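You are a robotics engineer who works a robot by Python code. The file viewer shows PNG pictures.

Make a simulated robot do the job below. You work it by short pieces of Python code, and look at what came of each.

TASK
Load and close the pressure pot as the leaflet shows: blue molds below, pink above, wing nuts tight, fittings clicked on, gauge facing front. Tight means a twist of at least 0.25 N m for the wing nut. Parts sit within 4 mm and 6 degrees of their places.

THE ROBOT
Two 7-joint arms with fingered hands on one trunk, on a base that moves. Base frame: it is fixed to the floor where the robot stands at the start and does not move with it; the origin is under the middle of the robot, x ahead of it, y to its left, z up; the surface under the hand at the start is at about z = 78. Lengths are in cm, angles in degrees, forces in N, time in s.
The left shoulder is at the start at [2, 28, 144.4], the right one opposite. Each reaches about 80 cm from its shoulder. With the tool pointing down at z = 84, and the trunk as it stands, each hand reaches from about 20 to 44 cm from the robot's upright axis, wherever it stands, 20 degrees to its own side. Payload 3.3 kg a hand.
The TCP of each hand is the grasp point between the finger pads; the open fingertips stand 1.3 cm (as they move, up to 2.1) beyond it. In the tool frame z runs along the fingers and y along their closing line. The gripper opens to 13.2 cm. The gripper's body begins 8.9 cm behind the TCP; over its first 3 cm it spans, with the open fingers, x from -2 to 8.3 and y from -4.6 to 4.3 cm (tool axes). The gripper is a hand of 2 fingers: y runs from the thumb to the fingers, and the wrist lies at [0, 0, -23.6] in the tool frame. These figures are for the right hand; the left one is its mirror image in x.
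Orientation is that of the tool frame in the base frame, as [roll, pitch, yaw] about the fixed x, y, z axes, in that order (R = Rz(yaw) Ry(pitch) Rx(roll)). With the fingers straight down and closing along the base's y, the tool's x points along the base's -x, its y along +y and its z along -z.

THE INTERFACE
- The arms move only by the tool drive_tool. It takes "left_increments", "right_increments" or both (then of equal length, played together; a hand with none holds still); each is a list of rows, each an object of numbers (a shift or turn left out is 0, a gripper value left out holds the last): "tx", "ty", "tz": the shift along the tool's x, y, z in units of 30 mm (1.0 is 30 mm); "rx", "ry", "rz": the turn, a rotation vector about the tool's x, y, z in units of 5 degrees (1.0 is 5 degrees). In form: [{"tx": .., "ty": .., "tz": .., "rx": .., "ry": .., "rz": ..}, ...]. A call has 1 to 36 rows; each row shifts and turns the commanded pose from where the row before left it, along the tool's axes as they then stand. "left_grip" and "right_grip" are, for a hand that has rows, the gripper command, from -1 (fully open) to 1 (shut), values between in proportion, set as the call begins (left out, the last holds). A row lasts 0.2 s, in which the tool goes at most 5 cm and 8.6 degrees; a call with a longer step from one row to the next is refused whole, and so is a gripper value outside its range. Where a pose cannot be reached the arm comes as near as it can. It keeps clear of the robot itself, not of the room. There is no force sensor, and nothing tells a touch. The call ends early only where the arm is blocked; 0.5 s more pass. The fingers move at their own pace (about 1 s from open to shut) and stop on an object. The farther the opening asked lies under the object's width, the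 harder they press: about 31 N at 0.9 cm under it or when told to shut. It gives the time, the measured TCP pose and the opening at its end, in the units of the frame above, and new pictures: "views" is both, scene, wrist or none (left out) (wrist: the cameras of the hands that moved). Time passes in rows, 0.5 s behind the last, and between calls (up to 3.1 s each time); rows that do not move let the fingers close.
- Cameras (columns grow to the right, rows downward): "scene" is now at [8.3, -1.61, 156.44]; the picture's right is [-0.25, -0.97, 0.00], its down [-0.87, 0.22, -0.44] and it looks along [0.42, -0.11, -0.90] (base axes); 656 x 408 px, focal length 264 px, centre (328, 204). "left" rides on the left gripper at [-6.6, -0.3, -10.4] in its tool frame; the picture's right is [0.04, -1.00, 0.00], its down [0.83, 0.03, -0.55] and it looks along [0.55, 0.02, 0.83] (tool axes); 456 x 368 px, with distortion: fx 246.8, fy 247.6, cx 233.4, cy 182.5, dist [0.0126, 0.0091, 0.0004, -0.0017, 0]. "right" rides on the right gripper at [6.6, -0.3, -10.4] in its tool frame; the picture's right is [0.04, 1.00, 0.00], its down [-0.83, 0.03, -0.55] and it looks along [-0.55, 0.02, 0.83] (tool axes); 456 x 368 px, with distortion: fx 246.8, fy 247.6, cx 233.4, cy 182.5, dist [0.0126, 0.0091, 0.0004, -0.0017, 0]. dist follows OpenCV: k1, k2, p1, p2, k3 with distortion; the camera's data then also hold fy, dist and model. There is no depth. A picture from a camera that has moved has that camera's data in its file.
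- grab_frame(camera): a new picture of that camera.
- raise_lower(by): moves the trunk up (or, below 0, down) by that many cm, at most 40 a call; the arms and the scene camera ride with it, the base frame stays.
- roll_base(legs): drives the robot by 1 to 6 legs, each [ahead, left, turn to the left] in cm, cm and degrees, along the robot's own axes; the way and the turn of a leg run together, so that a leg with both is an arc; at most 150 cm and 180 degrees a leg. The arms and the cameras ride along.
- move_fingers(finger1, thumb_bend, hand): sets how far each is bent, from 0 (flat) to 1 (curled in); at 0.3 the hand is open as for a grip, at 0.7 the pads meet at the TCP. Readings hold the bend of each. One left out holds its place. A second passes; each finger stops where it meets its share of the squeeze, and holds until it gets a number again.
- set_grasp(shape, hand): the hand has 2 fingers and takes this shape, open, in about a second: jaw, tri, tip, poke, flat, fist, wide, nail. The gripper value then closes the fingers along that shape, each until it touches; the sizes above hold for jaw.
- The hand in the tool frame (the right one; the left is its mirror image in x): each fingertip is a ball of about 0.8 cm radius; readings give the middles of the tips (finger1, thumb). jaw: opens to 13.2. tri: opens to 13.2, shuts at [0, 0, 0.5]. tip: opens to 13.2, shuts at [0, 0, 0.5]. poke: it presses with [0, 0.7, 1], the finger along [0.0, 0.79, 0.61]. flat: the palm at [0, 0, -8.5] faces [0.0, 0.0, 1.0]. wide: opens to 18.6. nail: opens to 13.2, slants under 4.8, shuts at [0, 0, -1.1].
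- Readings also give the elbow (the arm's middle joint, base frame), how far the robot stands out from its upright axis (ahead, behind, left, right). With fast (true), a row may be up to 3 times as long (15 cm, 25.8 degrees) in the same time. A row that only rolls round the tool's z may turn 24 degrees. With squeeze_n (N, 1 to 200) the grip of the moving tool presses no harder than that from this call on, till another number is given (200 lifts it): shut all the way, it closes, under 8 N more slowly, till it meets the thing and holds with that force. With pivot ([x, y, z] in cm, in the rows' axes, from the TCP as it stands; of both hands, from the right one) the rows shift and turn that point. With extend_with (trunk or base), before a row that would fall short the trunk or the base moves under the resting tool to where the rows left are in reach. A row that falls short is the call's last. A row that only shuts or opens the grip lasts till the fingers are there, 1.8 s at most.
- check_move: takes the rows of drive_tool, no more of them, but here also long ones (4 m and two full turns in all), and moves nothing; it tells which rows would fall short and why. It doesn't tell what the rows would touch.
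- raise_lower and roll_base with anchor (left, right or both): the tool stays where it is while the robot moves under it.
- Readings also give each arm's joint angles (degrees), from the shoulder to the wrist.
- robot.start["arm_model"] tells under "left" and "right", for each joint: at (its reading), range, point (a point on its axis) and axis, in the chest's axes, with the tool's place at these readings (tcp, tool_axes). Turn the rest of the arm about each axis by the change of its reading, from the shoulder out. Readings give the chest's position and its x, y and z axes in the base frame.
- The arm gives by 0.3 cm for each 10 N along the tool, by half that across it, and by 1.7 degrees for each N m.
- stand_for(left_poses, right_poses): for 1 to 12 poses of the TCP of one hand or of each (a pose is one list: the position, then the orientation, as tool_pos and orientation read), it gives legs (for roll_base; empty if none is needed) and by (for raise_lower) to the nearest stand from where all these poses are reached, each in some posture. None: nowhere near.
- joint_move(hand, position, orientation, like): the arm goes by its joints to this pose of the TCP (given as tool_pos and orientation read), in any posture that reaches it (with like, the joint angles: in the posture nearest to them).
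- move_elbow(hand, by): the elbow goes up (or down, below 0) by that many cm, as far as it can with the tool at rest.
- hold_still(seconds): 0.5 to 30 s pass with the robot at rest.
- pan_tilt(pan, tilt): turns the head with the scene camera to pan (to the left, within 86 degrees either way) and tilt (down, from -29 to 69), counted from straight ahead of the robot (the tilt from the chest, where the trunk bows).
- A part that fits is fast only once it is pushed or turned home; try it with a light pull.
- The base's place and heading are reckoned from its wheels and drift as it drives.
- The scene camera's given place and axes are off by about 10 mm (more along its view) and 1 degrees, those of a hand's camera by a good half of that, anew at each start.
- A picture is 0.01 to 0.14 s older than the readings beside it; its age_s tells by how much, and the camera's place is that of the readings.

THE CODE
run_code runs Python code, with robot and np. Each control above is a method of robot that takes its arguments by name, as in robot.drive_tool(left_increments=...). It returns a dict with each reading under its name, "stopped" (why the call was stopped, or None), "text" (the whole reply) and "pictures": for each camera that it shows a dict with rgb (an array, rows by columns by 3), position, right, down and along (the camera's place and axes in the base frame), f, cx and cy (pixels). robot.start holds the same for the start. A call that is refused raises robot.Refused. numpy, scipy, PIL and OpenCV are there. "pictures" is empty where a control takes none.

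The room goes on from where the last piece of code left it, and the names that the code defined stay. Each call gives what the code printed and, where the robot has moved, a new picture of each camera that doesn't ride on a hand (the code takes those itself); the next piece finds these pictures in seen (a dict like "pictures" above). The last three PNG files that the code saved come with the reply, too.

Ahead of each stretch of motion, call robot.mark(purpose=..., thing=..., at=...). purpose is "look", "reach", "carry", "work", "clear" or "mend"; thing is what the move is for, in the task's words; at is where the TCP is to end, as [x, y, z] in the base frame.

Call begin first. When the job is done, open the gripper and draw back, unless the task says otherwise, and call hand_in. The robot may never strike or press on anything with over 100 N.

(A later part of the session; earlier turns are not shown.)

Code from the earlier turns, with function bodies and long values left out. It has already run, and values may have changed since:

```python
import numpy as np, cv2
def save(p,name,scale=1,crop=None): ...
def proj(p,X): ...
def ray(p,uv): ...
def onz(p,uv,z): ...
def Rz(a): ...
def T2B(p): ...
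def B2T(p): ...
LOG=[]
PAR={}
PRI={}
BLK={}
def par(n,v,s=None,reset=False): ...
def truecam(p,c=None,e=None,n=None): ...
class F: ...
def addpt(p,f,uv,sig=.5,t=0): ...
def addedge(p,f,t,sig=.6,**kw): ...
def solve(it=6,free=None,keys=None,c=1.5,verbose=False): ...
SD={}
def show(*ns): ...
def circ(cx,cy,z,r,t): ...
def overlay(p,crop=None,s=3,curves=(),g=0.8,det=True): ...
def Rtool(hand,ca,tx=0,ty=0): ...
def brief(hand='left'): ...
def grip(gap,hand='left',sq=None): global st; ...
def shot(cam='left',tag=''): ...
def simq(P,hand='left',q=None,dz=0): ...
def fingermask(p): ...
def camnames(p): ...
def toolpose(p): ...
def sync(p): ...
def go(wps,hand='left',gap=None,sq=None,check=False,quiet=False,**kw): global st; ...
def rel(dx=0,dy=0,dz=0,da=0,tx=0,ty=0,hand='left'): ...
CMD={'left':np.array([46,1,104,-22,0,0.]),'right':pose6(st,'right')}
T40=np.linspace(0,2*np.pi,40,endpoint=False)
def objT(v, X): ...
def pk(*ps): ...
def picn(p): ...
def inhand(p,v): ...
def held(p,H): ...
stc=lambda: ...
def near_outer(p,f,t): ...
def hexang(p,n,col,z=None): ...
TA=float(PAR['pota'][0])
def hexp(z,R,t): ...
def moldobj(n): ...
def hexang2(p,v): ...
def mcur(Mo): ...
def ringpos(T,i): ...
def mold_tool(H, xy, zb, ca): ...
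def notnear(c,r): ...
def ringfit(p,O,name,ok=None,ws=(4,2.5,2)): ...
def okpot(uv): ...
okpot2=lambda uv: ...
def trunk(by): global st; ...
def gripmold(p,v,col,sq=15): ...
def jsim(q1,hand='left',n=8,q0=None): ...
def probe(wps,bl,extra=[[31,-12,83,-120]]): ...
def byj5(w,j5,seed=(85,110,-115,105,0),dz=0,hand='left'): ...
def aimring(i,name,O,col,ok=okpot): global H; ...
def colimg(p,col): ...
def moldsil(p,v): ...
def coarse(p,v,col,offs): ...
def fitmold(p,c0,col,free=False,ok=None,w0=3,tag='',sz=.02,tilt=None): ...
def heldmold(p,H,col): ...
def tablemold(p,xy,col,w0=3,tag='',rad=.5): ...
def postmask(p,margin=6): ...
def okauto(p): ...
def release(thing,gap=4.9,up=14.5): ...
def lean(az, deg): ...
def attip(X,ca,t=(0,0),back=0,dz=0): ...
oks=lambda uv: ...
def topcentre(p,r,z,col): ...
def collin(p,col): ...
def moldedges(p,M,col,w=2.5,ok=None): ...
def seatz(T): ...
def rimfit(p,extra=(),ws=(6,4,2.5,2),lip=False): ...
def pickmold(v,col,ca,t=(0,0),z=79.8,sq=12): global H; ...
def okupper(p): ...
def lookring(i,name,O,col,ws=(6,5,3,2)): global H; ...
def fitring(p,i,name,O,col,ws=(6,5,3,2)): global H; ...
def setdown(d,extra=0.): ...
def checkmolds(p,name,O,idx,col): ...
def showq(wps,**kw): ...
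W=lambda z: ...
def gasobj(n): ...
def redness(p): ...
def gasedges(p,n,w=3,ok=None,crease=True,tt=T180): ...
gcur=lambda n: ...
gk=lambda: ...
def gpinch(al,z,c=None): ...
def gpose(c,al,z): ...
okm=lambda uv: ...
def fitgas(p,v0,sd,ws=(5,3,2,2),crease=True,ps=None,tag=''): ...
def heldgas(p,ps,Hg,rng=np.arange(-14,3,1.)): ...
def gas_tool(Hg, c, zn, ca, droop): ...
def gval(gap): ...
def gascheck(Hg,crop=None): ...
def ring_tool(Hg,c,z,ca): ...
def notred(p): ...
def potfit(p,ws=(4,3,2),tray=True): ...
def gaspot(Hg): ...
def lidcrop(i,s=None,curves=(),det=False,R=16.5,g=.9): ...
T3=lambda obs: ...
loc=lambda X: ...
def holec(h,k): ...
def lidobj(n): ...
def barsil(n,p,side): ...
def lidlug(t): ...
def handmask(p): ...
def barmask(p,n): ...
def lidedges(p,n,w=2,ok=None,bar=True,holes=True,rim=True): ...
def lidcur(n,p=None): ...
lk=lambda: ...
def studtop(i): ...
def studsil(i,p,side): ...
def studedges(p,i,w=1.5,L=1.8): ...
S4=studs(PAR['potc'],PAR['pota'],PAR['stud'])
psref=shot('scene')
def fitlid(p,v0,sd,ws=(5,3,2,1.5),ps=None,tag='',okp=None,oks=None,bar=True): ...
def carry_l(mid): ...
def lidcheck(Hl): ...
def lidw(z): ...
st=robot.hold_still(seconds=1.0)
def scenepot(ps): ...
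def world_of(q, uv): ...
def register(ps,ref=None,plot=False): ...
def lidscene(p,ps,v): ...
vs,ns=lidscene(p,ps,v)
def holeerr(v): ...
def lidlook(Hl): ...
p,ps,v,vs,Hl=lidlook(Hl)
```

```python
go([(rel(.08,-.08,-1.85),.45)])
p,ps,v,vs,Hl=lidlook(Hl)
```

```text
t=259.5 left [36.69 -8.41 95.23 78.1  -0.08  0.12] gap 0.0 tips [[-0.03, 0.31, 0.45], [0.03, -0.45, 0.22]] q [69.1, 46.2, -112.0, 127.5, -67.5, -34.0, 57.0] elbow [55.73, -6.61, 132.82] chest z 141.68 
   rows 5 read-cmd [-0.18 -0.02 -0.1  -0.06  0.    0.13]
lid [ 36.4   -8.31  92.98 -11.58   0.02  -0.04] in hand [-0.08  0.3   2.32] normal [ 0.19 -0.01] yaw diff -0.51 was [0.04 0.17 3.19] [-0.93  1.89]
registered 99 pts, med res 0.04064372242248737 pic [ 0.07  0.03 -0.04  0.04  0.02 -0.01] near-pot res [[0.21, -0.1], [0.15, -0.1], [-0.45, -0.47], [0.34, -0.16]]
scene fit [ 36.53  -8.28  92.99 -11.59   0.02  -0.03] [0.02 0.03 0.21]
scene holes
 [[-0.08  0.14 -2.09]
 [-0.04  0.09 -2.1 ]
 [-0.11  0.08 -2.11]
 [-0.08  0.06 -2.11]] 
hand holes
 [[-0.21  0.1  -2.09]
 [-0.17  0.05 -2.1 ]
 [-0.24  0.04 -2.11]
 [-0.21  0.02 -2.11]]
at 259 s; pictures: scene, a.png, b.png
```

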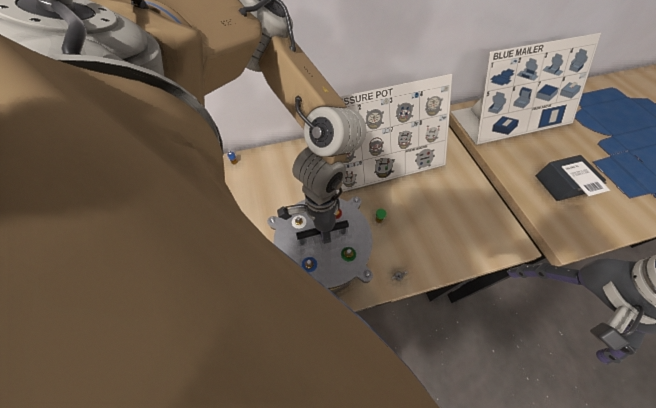

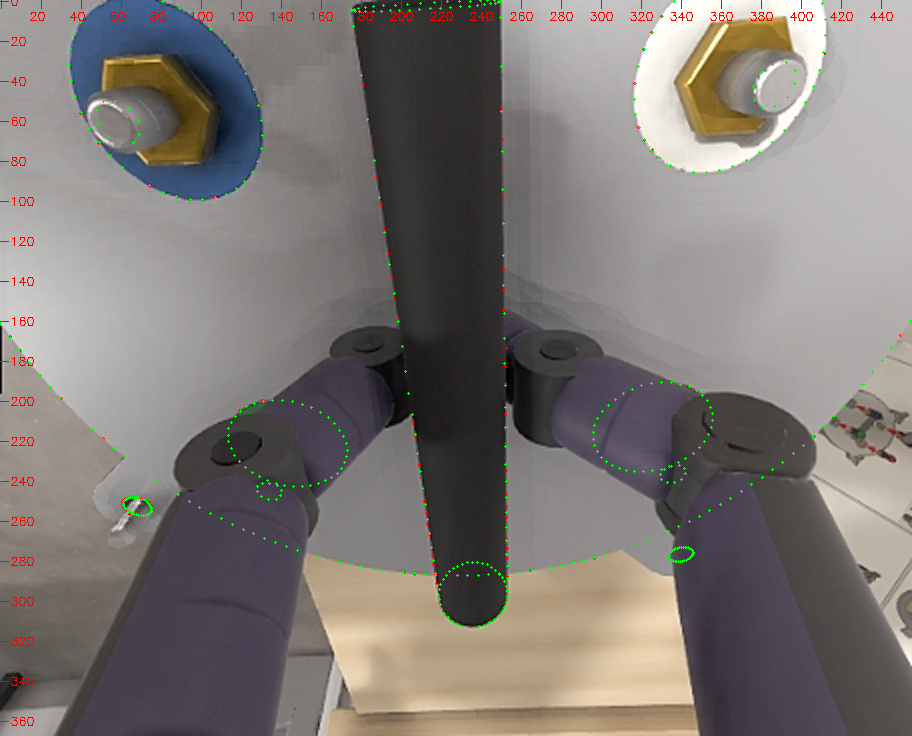

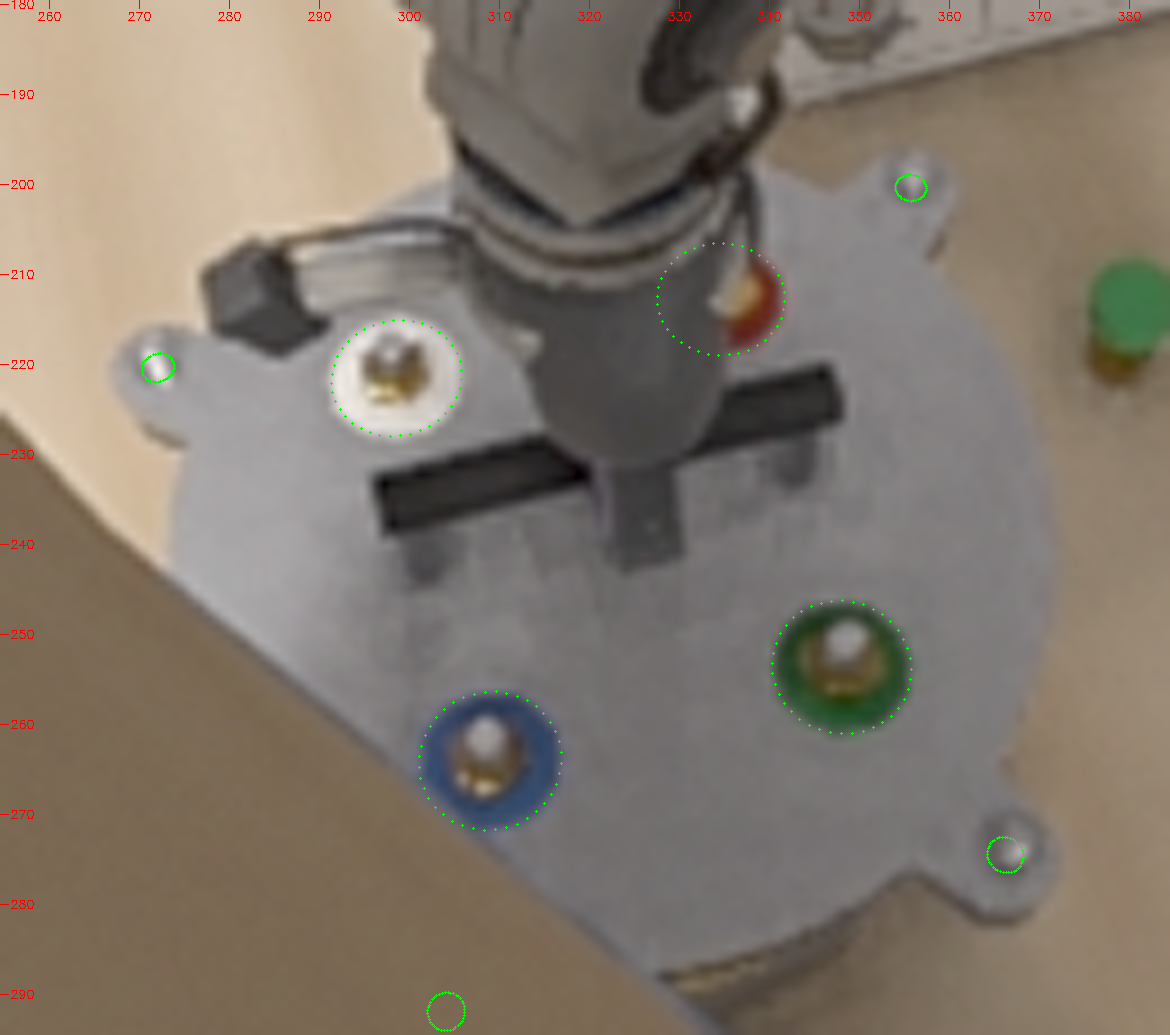

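```python
plid=p; vlid=v.copy()
NUT={'n1':(42.35,22.9),'n2':(21.8,-24.5),'n3':(89.5,33),'n4':(53.5,-10.5)}
def views(X,maxd=45,rad=2.6,minid=0):
    out=[]
    for pp in LOG[minid:]:
        if pp['cam']!='left' or pp['epoch']<1: continue
        q=truecam(pp); d=np.linalg.norm(X-q['position'])
        if (X-q['position'])@q['along']<3 or d>maxd: continue
        uv=proj(q,X)
        if not(8<uv[0]<448 and 8<uv[1]<360): continue
        if 'fm' not in pp: pp['fm']=fingermask(pp)
        if pp['fm'][int(uv[1]),int(uv[0])]: continue
        out.append((d,pp['id'],uv))
    return sorted(out,key=lambda a:a[0])
def tile(items,X,rad=3.2,S=300,cols=4,cv=None,g=.8):
    T=[]
    for pid in items:
        pp=LOG[pid]; q=truecam(pp); uv=proj(q,X); r=int(rad*q['f']/((X-q['position'])@q['along']))+2
        c=(max(0,int(uv[0])-r),max(0,int(uv[1])-r),min(456,int(uv[0])+r),min(368,int(uv[1])+r)); s=max(2,S//(2*r))
        im=overlay(pp,c,s,curves=cv(pp) if cv else (),g=g,det=False); t=np.zeros((S,S,3),np.uint8); im=im[:S,:S]; t[:im.shape[0],:im.shape[1]]=im; cv2.putText(t,str(pid),(S//2,S-8),0,.6,(0,255,255),2); T.append(t)
    while len(T)%cols: T.append(np.zeros((S,S,3),np.uint8))
    return np.vstack([np.hstack(T[i:i+cols]) for i in range(0,len(T),cols)])
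for k,xy in NUT.items(): print(k,[(i,round(d)) for d,i,uv in views(np.r_[xy,79.2],60)][:16])
```

```text
n1 [(15, 17), (16, 17), (9, 24), (10, 24), (8, 28), (11, 28), (17, 35), (80, 37), (79, 37), (76, 39), (6, 43), (21, 43), (124, 44), (122, 44), (120, 44), (118, 44)]
n2 [(87, 24), (113, 25), (35, 26), (34, 26), (105, 26), (74, 28), (73, 29), (60, 32), (61, 32), (116, 33), (59, 33), (44, 34), (100, 34), (48, 35), (68, 35), (36, 35)]
n3 [(39, 15), (38, 15), (37, 19), (72, 19)]
n4 [(51, 20), (50, 20), (42, 21), (47, 21), (46, 22), (40, 22), (49, 24), (80, 24), (67, 24), (66, 25), (79, 25), (102, 26), (127, 29), (124, 29), (122, 29), (126, 29)]
at 259 s; pictures: none, as the robot has not moved
```

```python
a=tile([15,16,9,76],np.r_[NUT['n1'],79.2],S=330); b=tile([113,105,111,116],np.r_[NUT['n2'],79.2],S=330); c=tile([39,37,72,69],np.r_[NUT['n3'],79.2],S=330); d=tile([102,128,129,113],np.r_[NUT['n4'],79.2],S=330)
save(np.vstack([a,b]),'a.png'); save(np.vstack([c,d]),'b.png')
```

```text
at 259 s; pictures: a.png, b.png
```

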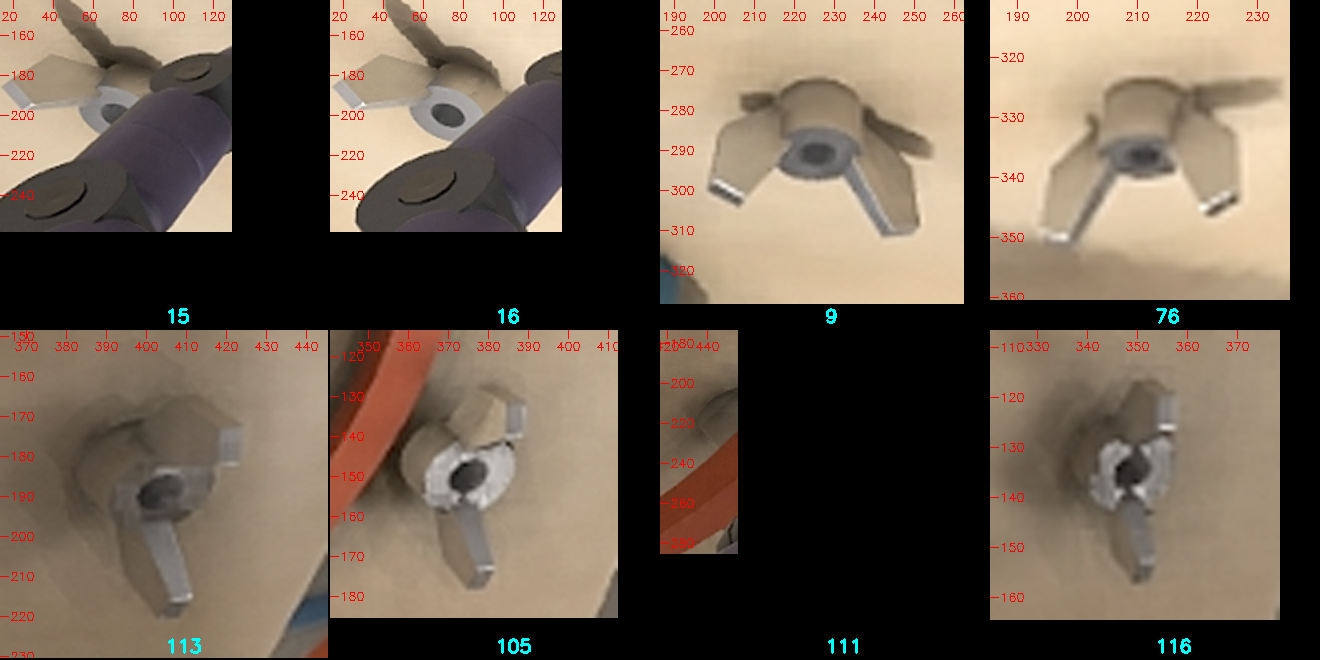

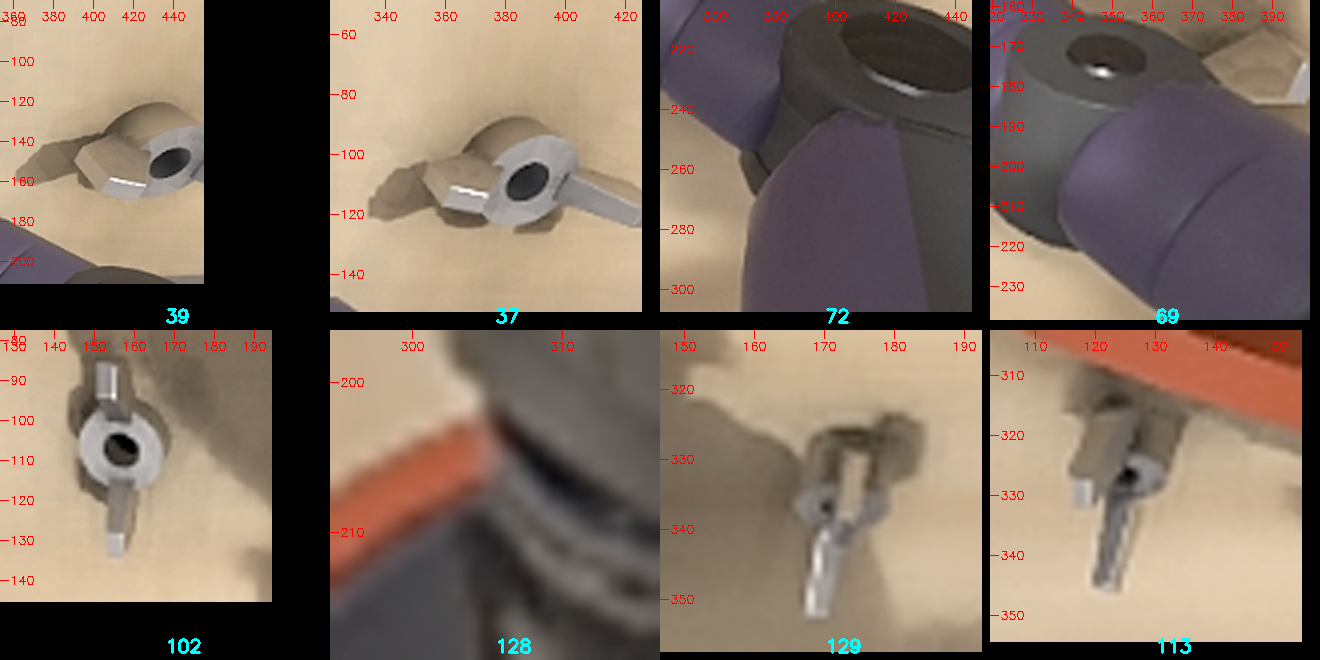

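```python
par('Nhub',[1.0,1.3,.42],[.2,.3,.1],reset=True)      # radius, height, bore
par('Nwing',[2.25,2.4,1.75,2.5,1.9,1.05,.2],[.3]*6+[.05],reset=True)  # outer tip x,z; inner tip x,z; elbow x,z; half thickness
def wingpts(w,h,s,side): return np.array([[s*.9,side*w[6],.4],[s*w[4],side*w[6],w[5]],[s*w[0],side*w[6],w[1]],[s*w[2],side*w[6],w[3]],[s*.75,side*w[6],h[1]]])
def nutobj(n):
    D={'top':F(n+'top',[n,'Nhub'],lambda t,v,h:objT(v,circ(0,0,h[1],h[0],t))),'bot':F(n+'bot',[n,'Nhub'],lambda t,v,h:objT(v,circ(0,0,0,h[0],t))),'bore':F(n+'bore',[n,'Nhub'],lambda t,v,h:objT(v,circ(0,0,h[1],h[2],t)))}
    return D
def nutcur(n):
    D=nutobj(n); c=[f(T40) for f in D.values()]
    for s in(-1,1):
        for sd in(-1,1):
            W=wingpts(PAR['Nwing'],PAR['Nhub'],s,sd); c+=[objT(PAR[n],np.linspace(a,b,6)) for a,b in zip(W[:-1],W[1:])]
    return c
def npt(p,n,kind,s,uv,sig=.7):
    idx={'o':(0,1),'i':(2,3),'e':(4,5)}
    if kind=='c': f=F(n+'c',[n,'Nhub'],lambda t,v,h:objT(v,np.array([0,0,h[1]])))
    else: f=F(n+kind+str(s),[n,'Nwing'],lambda t,v,w:objT(v,np.array([s*w[idx[kind][0]],0,w[idx[kind][1]]])))
    addpt(p,f,uv,sig)
for k,yaw in (('n1',-10),('n2',80),('n3',0),('n4',80)): par(k,[*NUT[k],78.08,yaw,0,0],[1,1,.02,60,.01,.01],reset=True)
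A,B=LOG[9],LOG[76]
npt(A,'n1','c',0,(225,291)); npt(A,'n1','o',-1,(199.3,298.7)); npt(A,'n1','i',-1,(206.3,302.8)); npt(A,'n1','e',-1,(201,286.5),1.5); npt(A,'n1','i',1,(243,310.5)); npt(A,'n1','o',1,(251,310)); npt(A,'n1','e',1,(249,294),1.5)
npt(B,'n1','c',0,(210.5,336.5)); npt(B,'n1','o',-1,(194,350)); npt(B,'n1','i',-1,(198.5,350.3)); npt(B,'n1','e',-1,(196,339.5),1.5); npt(B,'n1','i',1,(220.7,345.5)); npt(B,'n1','o',1,(226.5,343.5)); npt(B,'n1','e',1,(226,334),1.5)
A=LOG[102]; npt(A,'n4','c',0,(156.5,107)); npt(A,'n4','o',-1,(153,85.5)); npt(A,'n4','i',-1,(153,93.5)); npt(A,'n4','o',1,(155.3,133.5)); npt(A,'n4','i',1,(155.5,128.5))
A=LOG[129]; npt(A,'n4','o',1,(168.7,352),1); npt(A,'n4','c',0,(172,337),1)
A=LOG[105]; npt(A,'n2','c',0,(375,150)); npt(A,'n2','o',-1,(386.5,132)); npt(A,'n2','i',-1,(386.7,139)); npt(A,'n2','o',1,(378,177.5)); npt(A,'n2','i',1,(378.3,172.5))
A=LOG[113]; npt(A,'n2','c',0,(403.3,189)); npt(A,'n2','o',-1,(420.5,172.5)); npt(A,'n2','i',-1,(420.3,182)); npt(A,'n2','o',1,(408,220)); npt(A,'n2','i',1,(408.5,215))
A=LOG[116]; npt(A,'n2','c',0,(349,135)); npt(A,'n2','i',-1,(356,126)); npt(A,'n2','o',1,(351,156.5))
A=LOG[37]; npt(A,'n3','c',0,(387,109))
A=LOG[39]; npt(A,'n3','c',0,(438,150.5))
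nk=lambda:[k for k in BLK if k[1][:2] in('n1','n2','n3','n4')]
npics=[LOG[i] for i in (9,76,102,129,105,113,116,37,39)]
for pp in npics: PRI[picn(pp)]=(PAR[picn(pp)].copy(),np.array([.08,.08,.08,.1,.1,.1]))
solve(8,free=['n1','n2','n3','n4','Nhub','Nwing']+[picn(pp) for pp in npics],keys=nk())
def hubedges(p,n,w=2,ok=None):
    D=nutobj(n); q=truecam(p); v=PAR[n]; t=T40[np.abs(np.sin(T40))>.38]
    addedge(p,D['bore'],T40,w=w,thr=10,pol=1,ok=ok,sig=.5); addedge(p,D['top'],t,w=w,thr=5,pol=0,ok=ok,sig=.7)
    X=D['bot'](t); face=((q['position']-X)*(X-v[:3])).sum(1)/np.linalg.norm(q['position']-X,axis=1); addedge(p,D['bot'],t[face>.25],w=w,thr=6,pol=0,ok=ok,sig=1.)
for i in range(2):
    for pid,k in ((9,'n1'),(15,'n1'),(102,'n4'),(105,'n2'),(37,'n3'),(39,'n3')): hubedges(LOG[pid],k,3 if i==0 else 2)
    solve(4,free=['n1','n2','n3','n4','Nhub','Nwing']+[picn(pp) for pp in npics+[LOG[15]]],keys=nk())
show('n1','n2','n3','n4','Nhub','Nwing')
a=tile([15,9,76],np.r_[NUT['n1'],79.2],S=420,cols=3,cv=lambda p:nutcur('n1')); b=np.hstack([tile([105],np.r_[NUT['n2'],79.2],S=420,cols=1,cv=lambda p:nutcur('n2')),tile([37],np.r_[NUT['n3'],79.2],S=420,cols=1,cv=lambda p:nutcur('n3')),tile([102],np.r_[NUT['n4'],79.2],S=420,cols=1,cv=lambda p:nutcur('n4'))])
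save(np.vstack([a,b]),'a.png')
```

```text
n1t          [42.34 22.92 79.16] +- [0.05 0.06 0.08]
n2t          [ 21.76 -24.57  79.19] +- [0.37 0.32 1.14]
Nhub         [0.98 1.19 0.42] +- [0.01 0.02 0.  ]
Nwing        [2.26 2.4  1.63 2.54 2.18 1.15 0.2 ] +- [0.02 0.03 0.02 0.03 0.08 0.08 0.05]
n1           [ 42.33  22.9   78.07 -14.19   0.    -0.  ] +- [0.05 0.08 0.02 1.09 0.01 0.01]
n2           [ 21.99 -24.74  78.08  84.6    0.    -0.  ] +- [0.06 0.07 0.02 0.57 0.01 0.01]
n3           [ 90.18  33.71  78.08 -24.7   -0.    -0.  ] +- [ 0.07  0.07  0.02 41.68  0.01  0.01]
n4           [ 53.61 -11.06  78.08  69.38   0.    -0.  ] +- [0.08 0.09 0.02 0.92 0.01 0.01]
at 259 s; pictures: a.png
```

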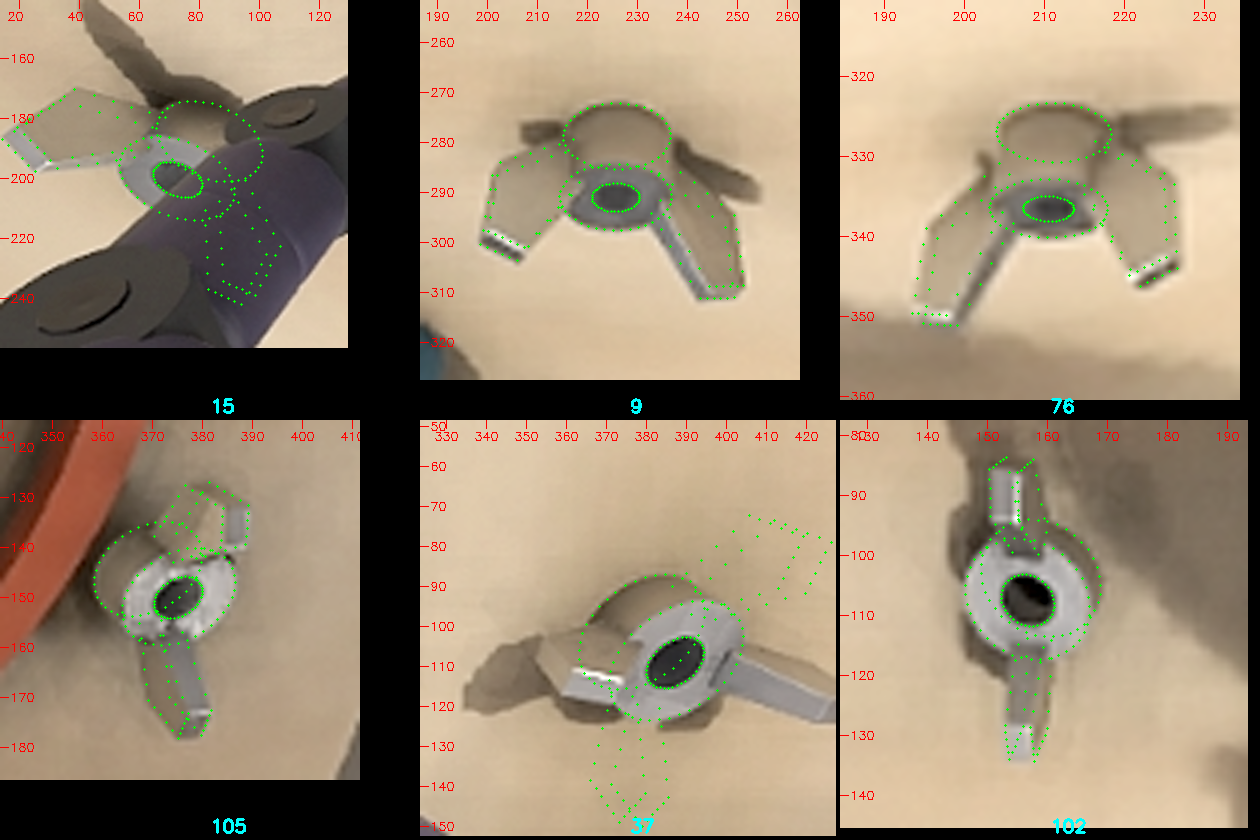

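```python
def ell(a,b,z): return np.stack([a*np.cos(T40),b*np.sin(T40),-z+0*T40],1)
def handov(ph,psc,crop=45,s=9):
    P_,R_=toolpose(ph); cv=[P_+X@R_.T for X in (ell(2.2,4.6,9),ell(3,4.4,11),ell(3.8,4.2,13.6),ell(4,4,16))]
    c=proj(truecam(psc),P_-R_[:,2]*12); return overlay(psc,(c[0]-crop,c[1]-crop,c[0]+crop,c[1]+crop),s,curves=cv,g=.6,det=False)
print([(q['id'],q['cam']) for q in LOG[95:118]])
a=handov(LOG[105],LOG[106],45,7); b=handov(LOG[96],LOG[97],45,7) if LOG[97]['cam']=='scene' else handov(LOG[100],LOG[101],45,7)
save(np.hstack([a[:630,:630],b[:630,:630]]),'a.png')
```

```text
[(95, 'left'), (96, 'left'), (97, 'scene'), (98, 'left'), (99, 'scene'), (100, 'left'), (101, 'scene'), (102, 'left'), (103, 'scene'), (104, 'right'), (105, 'left'), (106, 'scene'), (107, 'left'), (108, 'scene'), (109, 'left'), (110, 'scene'), (111, 'left'), (112, 'scene'), (113, 'left'), (114, 'scene'), (115, 'right'), (116, 'left'), (117, 'scene')]
at 259 s; pictures: a.png
```

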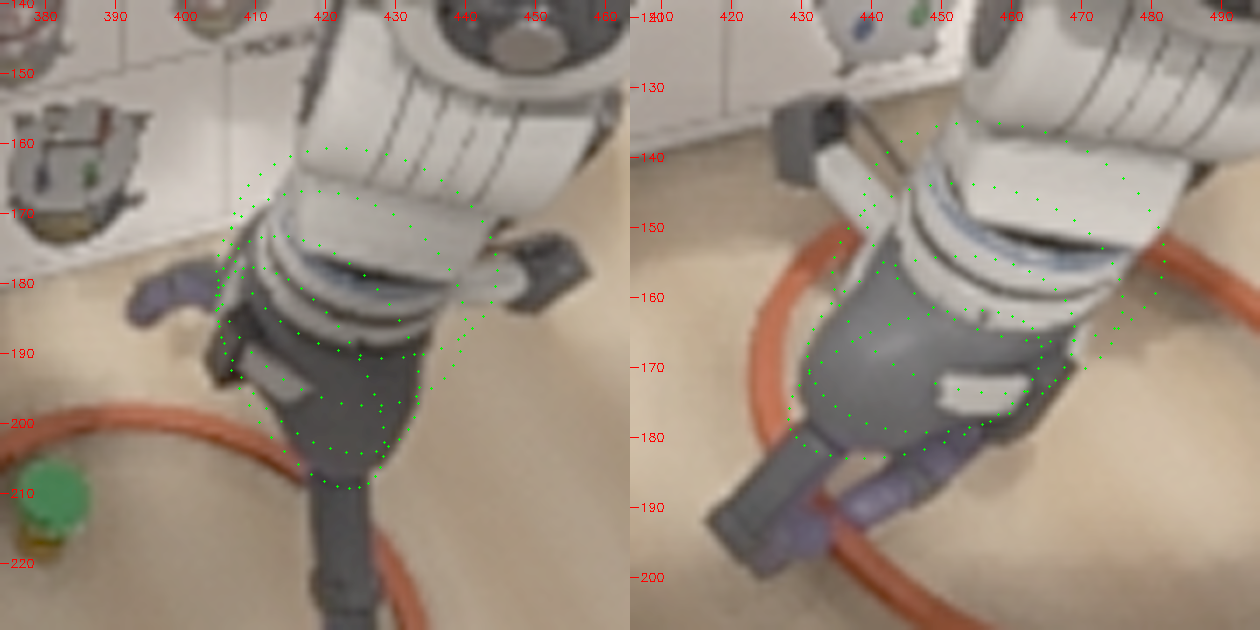

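```python
sync(plid)
N=PAR['n4'].copy(); caN=N[3]-45
wps=[(rel(-.15,.1,5.6),2.5),[54.6,-11.2,101,45,0,0],([53.9,-11.1,90,caN],3.5),([N[0],N[1],83.4,caN],2.5)]
P=go(wps+[[N[0],N[1],79.4,caN]],check=True,blend=[1.2,4,3,1]); print(np.round(P,1)); print(np.round(simq(P)[-1]))
robot.mark(purpose='clear',thing='lid',at=[36.6,-8.3,101.0])
grip(3.5)
```

```text
sync: seen-cmd [-0.17  0.02 -0.02 -0.29 -0.09  0.01]  read-cmd [-0.18 -0.02 -0.1  -0.06  0.    0.13]
15 rows; every row is in reach
[[ 36.7  -8.5  95.3  77.9  -0.2  -0. ]
 [ 36.6  -8.4  96.5  77.9  -0.2  -0. ]
 [ 36.6  -8.4  98.8  77.9  -0.2  -0. ]
 [ 37.7  -8.5 100.9  75.8  -0.2  -0. ]
 [ 41.6  -9.1 100.9  68.7  -0.1  -0. ]
 [ 45.7  -9.8 101.   61.3  -0.1  -0. ]
 [ 49.8 -10.4 101.   53.8  -0.   -0. ]
 [ 53.2 -11.  100.3  46.2  -0.   -0. ]
 [ 54.4 -11.2  97.8  39.1  -0.   -0. ]
 [ 54.2 -11.1  94.4  32.6   0.    0. ]
 [ 54.  -11.1  91.   26.9   0.    0. ]
 [ 53.8 -11.1  88.1  24.6   0.    0. ]
 [ 53.7 -11.1  85.6  24.4   0.    0. ]
 [ 53.6 -11.1  82.9  24.4   0.    0. ]
 [ 53.6 -11.1  80.5  24.4   0.    0. ]
 [ 53.6 -11.1  79.4  24.4   0.    0. ]]
[  54.  -11.   79.   24.   52.   49. -119.   70.  -28.   -7.  -49.    0.    0.   56.   -2.  128.]
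t=260.4 left [36.71 -8.39 95.24 78.1  -0.08  0.12] gap 3.5 tips [[-0.05, 2.52, 0.54], [0.04, -2.55, 0.5]] q [69.1, 46.2, -112.0, 127.5, -67.5, -34.0, 57.0] elbow [55.73, -6.61, 132.82] chest z 141.68
at 260 s; pictures: scene
```

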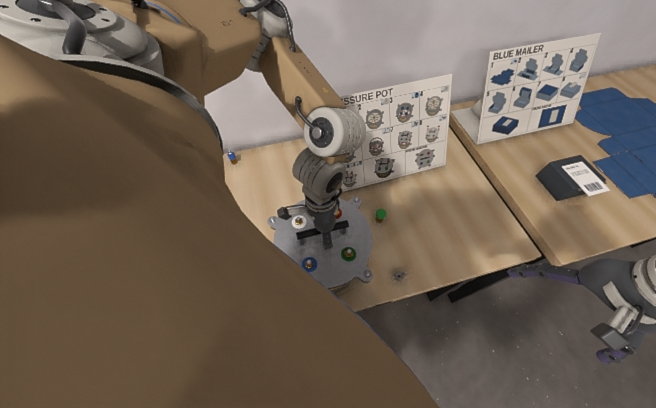

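```python
robot.mark(purpose='reach',thing='wing nut',at=[53.6,-11.1,79.4])
go(wps,blend=[1.2,4,3])
def wingfeat(n,s,sd):
    def fn(t,v,w,h):
        W=wingpts(w,h,s,sd); t=np.asarray(t,float); i=np.clip(np.floor(t).astype(int),0,3); return objT(v,W[i]+(W[i+1]-W[i])*(t-i)[:,None])
    return F(n+'w%d_%d'%(s,sd),[n,'Nwing','Nhub'],fn)
def nutfit(p,v0,sd,ws=(6,3,2,1.5),wings=True,bot=True,tag=''):
    n='nt%d%s'%(p['id'],tag); par(n,v0,sd,reset=True); D=nutobj(n); q=truecam(p); ks=lambda:[k for k in pk(p) if k[1].startswith(n)]
    for k in ks(): BLK.pop(k)
    for j,w in enumerate(ws):
        addedge(p,D['bore'],T40,w=w,thr=12,pol=1,sig=.5)
        if j:
            t=T40[np.abs(np.sin(T40))>.42]; addedge(p,D['top'],t,w=w,thr=6,pol=0,sig=.7); v=PAR[n]
            if bot:
                X=D['bot'](t); face=((q['position']-X)*(X-v[:3])).sum(1)/np.linalg.norm(q['position']-X,axis=1); addedge(p,D['bot'],t[face>.2],w=w,thr=6,pol=0,sig=1.)
            if wings:
                for s in(-1,1):
                    for sd_ in(-1,1): addedge(p,wingfeat(n,s,sd_),np.r_[np.linspace(2.15,2.85,5),np.linspace(3.1,3.7,7)],w=w,thr=8,pol=0,sig=.8)
        solve(3,free=[n],keys=ks())
    return PAR[n].copy(),n
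def nutview(p,n,extra=(),name='a.png',r=85,s=6):
    c=proj(truecam(p),objT(PAR[n],np.array([0,0,.8]))); save(overlay(p,(c[0]-r*1.2,c[1]-r,c[0]+r*1.2,c[1]+r),s,curves=nutcur(n)+list(extra),g=.8),name)
p=shot(); v,n=nutfit(p,N,[1,1,.05,5,.01,.01]); P_,R_=toolpose(p); print(v,SD[n],'nut-tool',v[:3]-P_)
nutview(p,n)
```

```text
t=263.7 left [ 53.69 -10.81  83.33  24.4   -0.03   0.31] gap 3.47 tips [[0.06, 2.61, 0.5], [0.04, -2.55, 0.5]] q [59.5, 56.0, -121.2, 83.4, -31.6, -10.8, -47.4] elbow [58.53, -1.03, 131.48] chest z 141.78 
   rows 14 read-cmd [ 0.05  0.18 -0.07  0.05 -0.03  0.31]
[ 53.74 -10.98  78.14  68.85   0.    -0.  ] [0.02 0.01 0.04 0.31 0.01 0.01] nut-tool [-0.06 -0.15 -5.36]
at 264 s; pictures: scene, a.png
```

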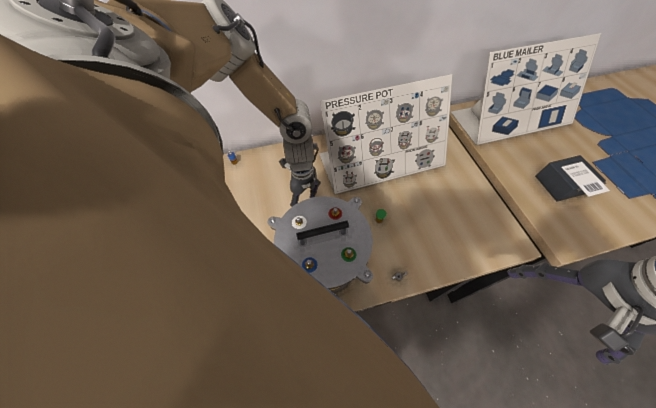

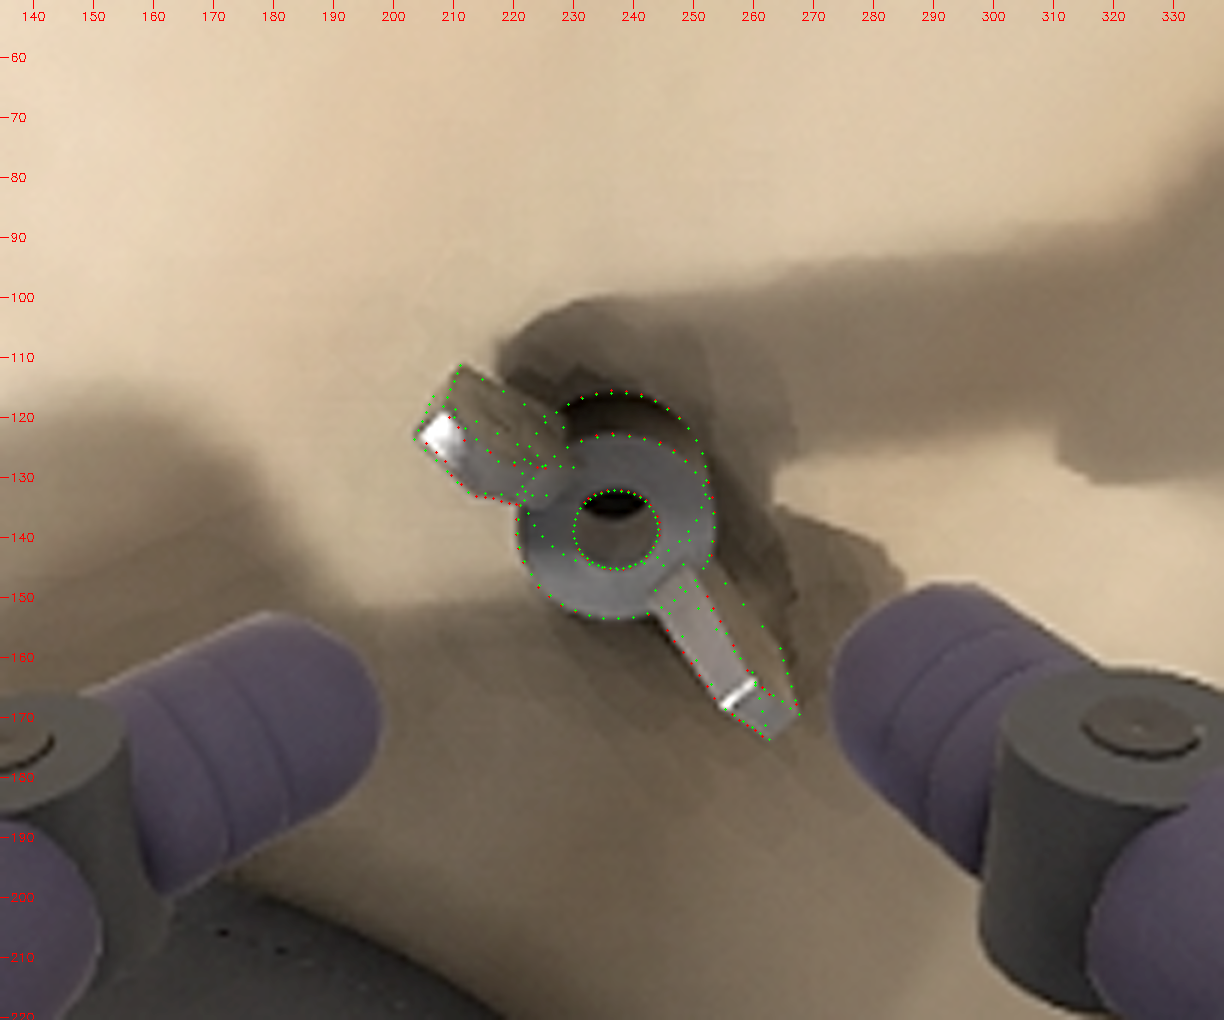

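```python
sync(p)
def nutdown(v,h=1.42):
    w=np.r_[v[:2],v[2]+h,CMD['left'][3],0,0]
    go([(w+[0,0,.7,0,0,0],1.5),(w,.5)],blend=.05,quiet=True)
    p=shot(); v,n=nutfit(p,v,[1,1,.15,5,.01,.01]); o=inhand(p,v)[0]; print('in hand',o); return p,v,n,o
p,v,n,o=nutdown(np.r_[v[:2],78.11,v[3:]])
nutview(p,n)
```

```text
sync: seen-cmd [ 0.19  0.23  0.1  -0.08  0.12  0.35]  read-cmd [ 0.05  0.18 -0.07  0.05 -0.03  0.31]
   rows 4 read-cmd [-0.26 -0.08 -0.04  0.03 -0.09 -0.04]
in hand [-0.23  0.03  1.39]
at 265 s; pictures: scene, a.png
```

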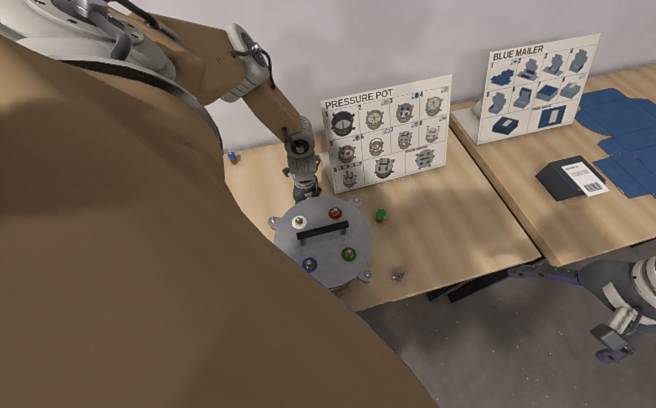

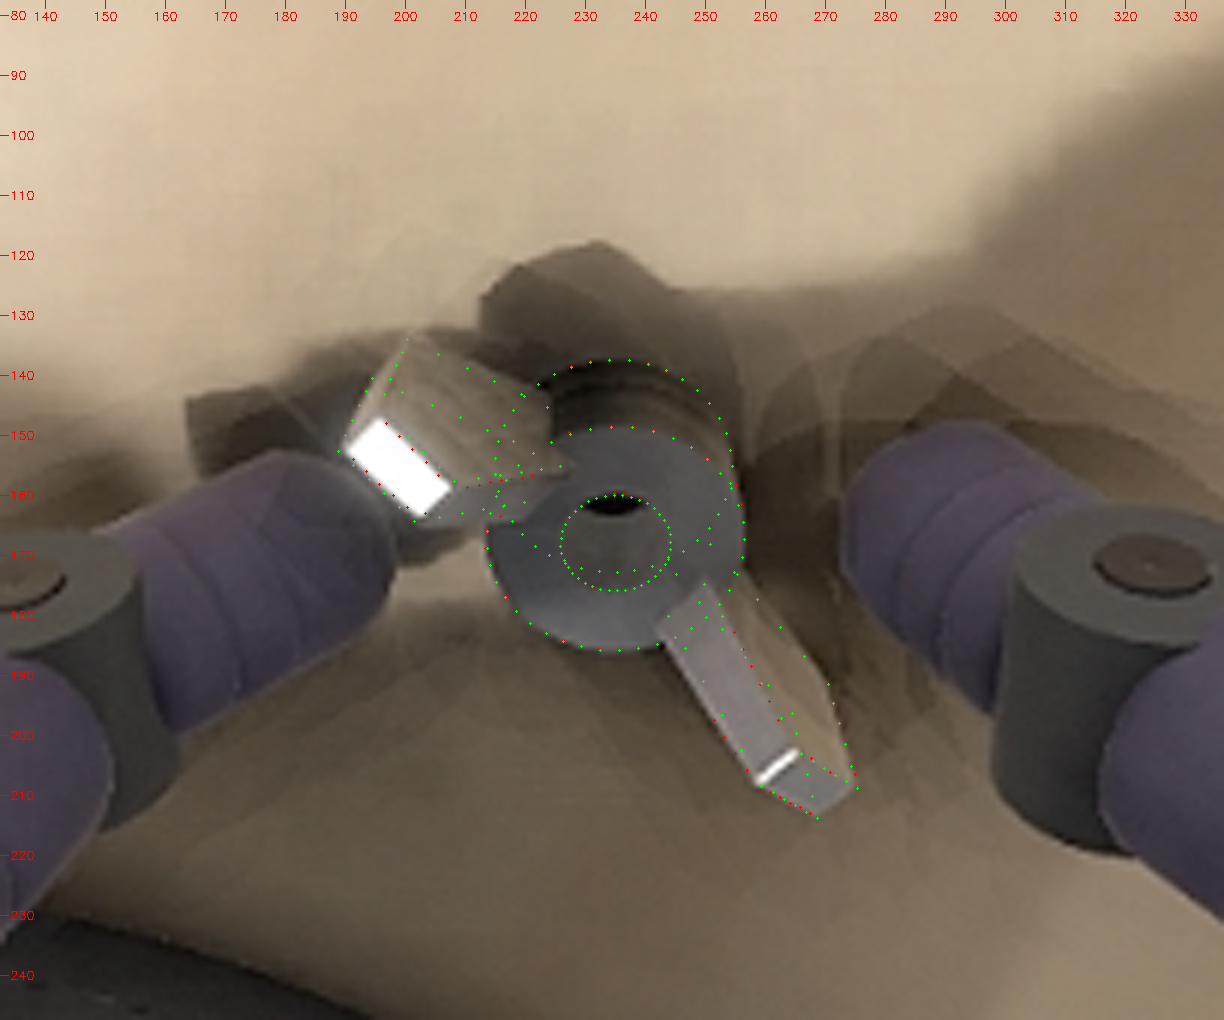

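```python
def nutgrip(p,v,o,sq=12):
    sync(p); P_,R_=toolpose(p)
    if abs(o[0])>.08:
        dd=R_@[o[0],o[1],0]; go([(rel(dd[0],dd[1]),.3)],quiet=True)
        p=shot(); v,n=nutfit(p,v,[1,1,.15,5,.01,.01]); o=inhand(p,v)[0]; print('in hand',o); assert abs(o[0])<.17
    grip(0,sq=sq); global st; st=robot.hold_still(seconds=.5); brief()
    p=shot(); v,n=nutfit(p,v,[1,1,.15,8,1,1]); Hn=inhand(p,v); print('nut',v,'in hand',Hn[0]); return p,v,n,Hn
p,v,n,Hn=nutgrip(p,v,o)
nutview(p,n)
```

```text
sync: seen-cmd [-0.16 -0.13 -0.06  0.06 -0.09 -0.18]  read-cmd [-0.26 -0.08 -0.04  0.03 -0.09 -0.04]
   rows 1 read-cmd [-0.07  0.08 -0.06 -0.03 -0.09  0.09]
in hand [ 0.08 -0.01  1.42]
t=267.0 left [ 53.71 -10.84  79.4   24.3   -0.18  -0.08] gap 1.49 tips [[-0.03, 1.61, 0.47], [0.05, -1.59, 0.5]] q [53.0, 49.8, -120.8, 72.6, -26.7, -7.8, -48.3] elbow [56.56, -1.66, 128.32] chest z 141.78 
t=267.5 left [ 53.71 -10.84  79.41  24.3   -0.18  -0.08] gap 1.46 tips [[-0.03, 1.61, 0.47], [0.05, -1.59, 0.5]] q [53.0, 49.8, -120.8, 72.6, -26.7, -7.8, -48.3] elbow [56.56, -1.66, 128.32] chest z 141.78 
nut [ 53.63 -11.01  78.13  68.07   0.37  -0.61] in hand [0.17 0.06 1.38]
at 268 s; pictures: scene, a.png
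```

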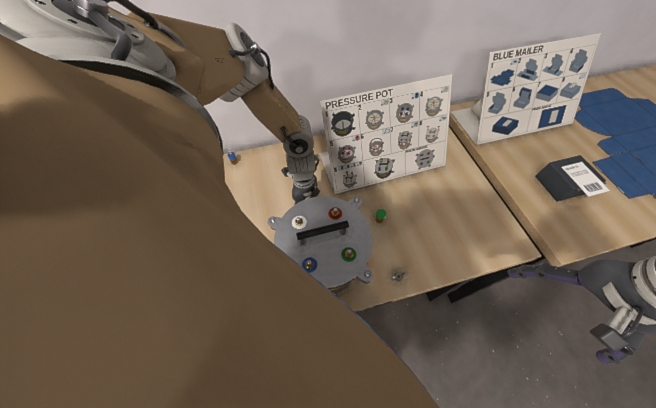

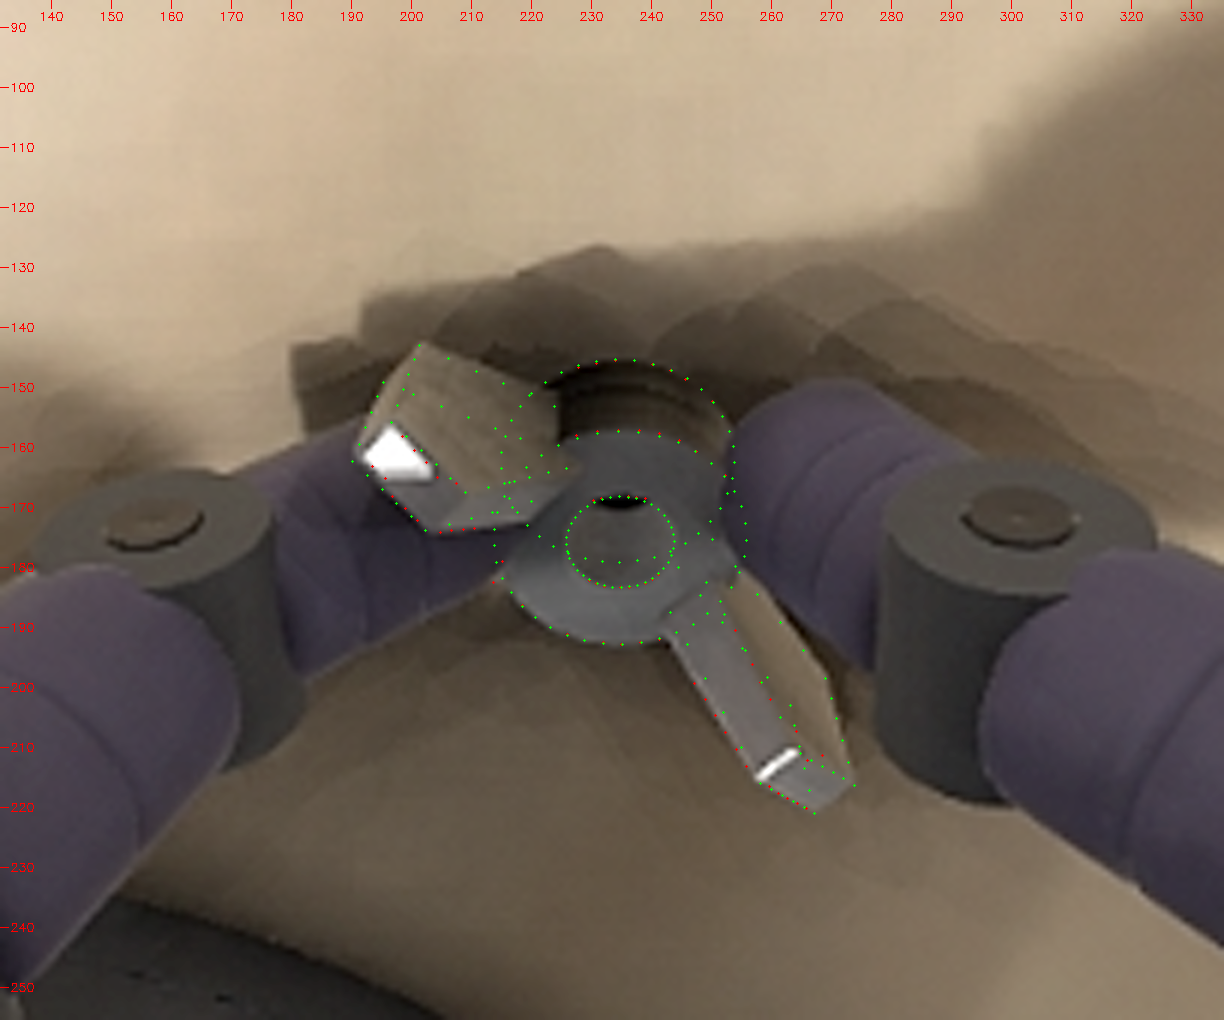

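```python
sync(p)
# lug outline of the lid, from the close table pictures
par('Llug',[1.5],[.3],reset=True)
def lugf(n,k):
    def fn(t,v,h,r):
        c=holec(h,k); return objT(v,circ(c[0],c[1],0,r[0],np.asarray(t,float)+np.arctan2(c[1],c[0])))
    return F(n+'lug'+k,[n,'Lhole','Llug'],fn)
def lugedges(p,n,ks=('BL','BR','FL','FR'),w=2,ok=None):
    q=truecam(p)
    for k in ks:
        f=lugf(n,k); t=np.linspace(-1.5,1.5,24); X=f(t); c=objT(PAR[n],np.r_[holec(PAR['Lhole'],k),0])
        if (c-q['position'])@q['along']<3: continue
        addedge(p,f,t,w=w,thr=7,pol=0,ok=ok,sig=.6)
for w in (3,2,1.5):
    for i in (20,69,70,76,77): lugedges(LOG[i],'lid',w=w)
    solve(3,free=['Llug'],keys=[k for k in BLK if k[1].startswith('lidlug')])
show('Llug')
par('lidp',np.r_[36.55,-8.31,92.95,-11.6,0,0],[.1,.1,.1,.3,.1,.1],reset=True)
def nut_tool(Hn,S,h,ca):
    # tool pose (upright) that puts the nut's bottom centre h above the stud top S
    R=Rtool('left',ca); return np.r_[np.array(S)+[0,0,h]-R@Hn[0],ca,0,0]
S=S4[1]; c0=CMD['left']
for caS in (190,200):
    wps=[(rel(.3,0,7),3),np.r_[c0[0]+1.2,c0[1]-.5,93,caN+10,0,0],np.r_[52,-14,99.5,caN+70,0,0],nut_tool(Hn,S,3.8,caS-25),(nut_tool(Hn,S,2.3,caS),4.2)]
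    P=go(wps,check=True,blend=[2,3,3,2]); Q=simq(P); print(np.round(Q[-1]))
print(np.round(P,1))
```

```text
sync: seen-cmd [ 0.03 -0.    0.05  0.05 -0.09  0.04]  read-cmd [-0.09  0.08 -0.06 -0.03 -0.09  0.09]
Llug         [1.37] +- [0.01]
26 rows; every row is in reach
[ 42. -21.  98. 190.  73.  45. -97.  99. -73. -15. 145.   0.   0.  56.  -8. 135.]
27 rows; every row is in reach
[ 42. -21.  98. 200.  72.  45. -96.  99. -74. -15. 154.   0.   0.  56.  -8. 135.]
[[ 53.8 -11.   79.5  24.4  -0.2  -0.1]
 [ 53.9 -11.   80.7  24.4  -0.2  -0.1]
 [ 54.  -11.   83.2  24.4  -0.2  -0.1]
 [ 54.1 -11.   86.2  25.   -0.2  -0.1]
 [ 54.6 -11.3  90.1  29.9  -0.1  -0.1]
 [ 54.8 -11.6  93.2  37.5  -0.   -0. ]
 [ 54.5 -11.9  94.2  45.3   0.    0. ]
 [ 54.1 -12.3  95.   53.2   0.    0. ]
 [ 53.7 -12.6  95.9  61.    0.    0. ]
 [ 53.3 -12.9  96.7  68.8   0.    0. ]
 [ 52.9 -13.3  97.6  76.7   0.    0. ]
 [ 52.5 -13.6  98.4  84.5   0.    0. ]
 [ 52.1 -13.9  99.2  92.3   0.    0. ]
 [ 51.3 -14.5  99.5 100.2   0.    0. ]
 [ 50.3 -15.2  99.5 108.    0.    0. ]
 [ 49.3 -15.9  99.5 115.8   0.    0. ]
 [ 48.3 -16.5  99.5 123.7   0.    0. ]
 [ 47.3 -17.2  99.6 131.5   0.    0. ]
 [ 46.4 -17.9  99.6 139.3   0.    0. ]
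 [ 45.4 -18.6  99.6 147.2   0.    0. ]
 [ 44.4 -19.2  99.6 155.    0.    0. ]
 [ 43.4 -19.9  99.6 162.8   0.    0. ]
 [ 42.4 -20.6  99.6 170.7   0.    0. ]
 [ 41.9 -21.   99.4 178.5   0.    0. ]
 [ 41.9 -21.   98.9 186.3   0.    0. ]
 [ 41.9 -21.   98.5 193.4   0.    0. ]
 [ 41.9 -21.   98.2 198.    0.    0. ]
 [ 41.9 -21.   98.1 200.    0.    0. ]]
at 268 s; pictures: scene
```

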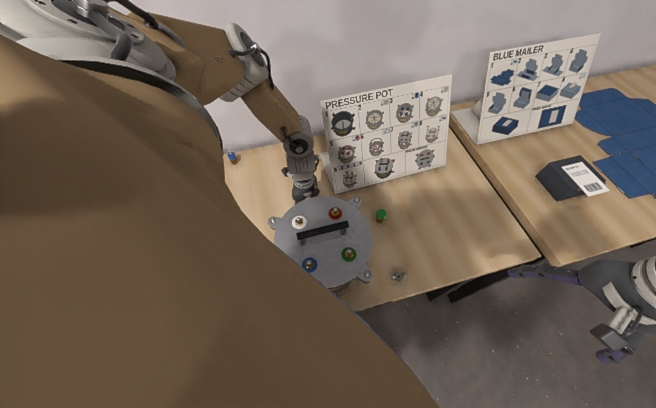

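```python
robot.mark(purpose='carry',thing='wing nut',at=[42.0,-21.0,95.8])
go([(rel(.15,0,4),1.8)])
def nutcheck(Hn,sd=[.3,.3,.3,10,3,3],**kw):
    p=shot(); v,n=nutfit(p,held(p,Hn),sd,ws=(4,3,2,1.5),**kw); H2=inhand(p,v)
    print('nut',v,'in hand',H2[0],'axis',np.degrees(H2[1][:2,2]),'wing angle %.1f'%np.degrees(np.arctan2(H2[1][1,0],H2[1][0,0])),'was',Hn[0]); return p,v,n,H2
p,v,n,Hn=nutcheck(Hn); nutview(p,n)
```

```text
t=268.5 left [ 54.03 -10.96  83.46  24.3   -0.14  -0.17] gap 1.46 tips [[-0.03, 1.61, 0.47], [0.05, -1.59, 0.5]] q [58.9, 56.3, -120.1, 83.2, -32.0, -11.3, -47.9] elbow [58.34, -0.83, 131.3] chest z 141.78 
   rows 3 read-cmd [ 0.05 -0.04 -0.05 -0.07  0.04 -0.04]
nut [ 53.78 -10.94  82.04  67.55   1.23  -1.43] in hand [0.18 0.06 1.42] axis [ 1.71 -0.66] wing angle 136.7 was [0.17 0.06 1.38]
at 269 s; pictures: scene, a.png
```

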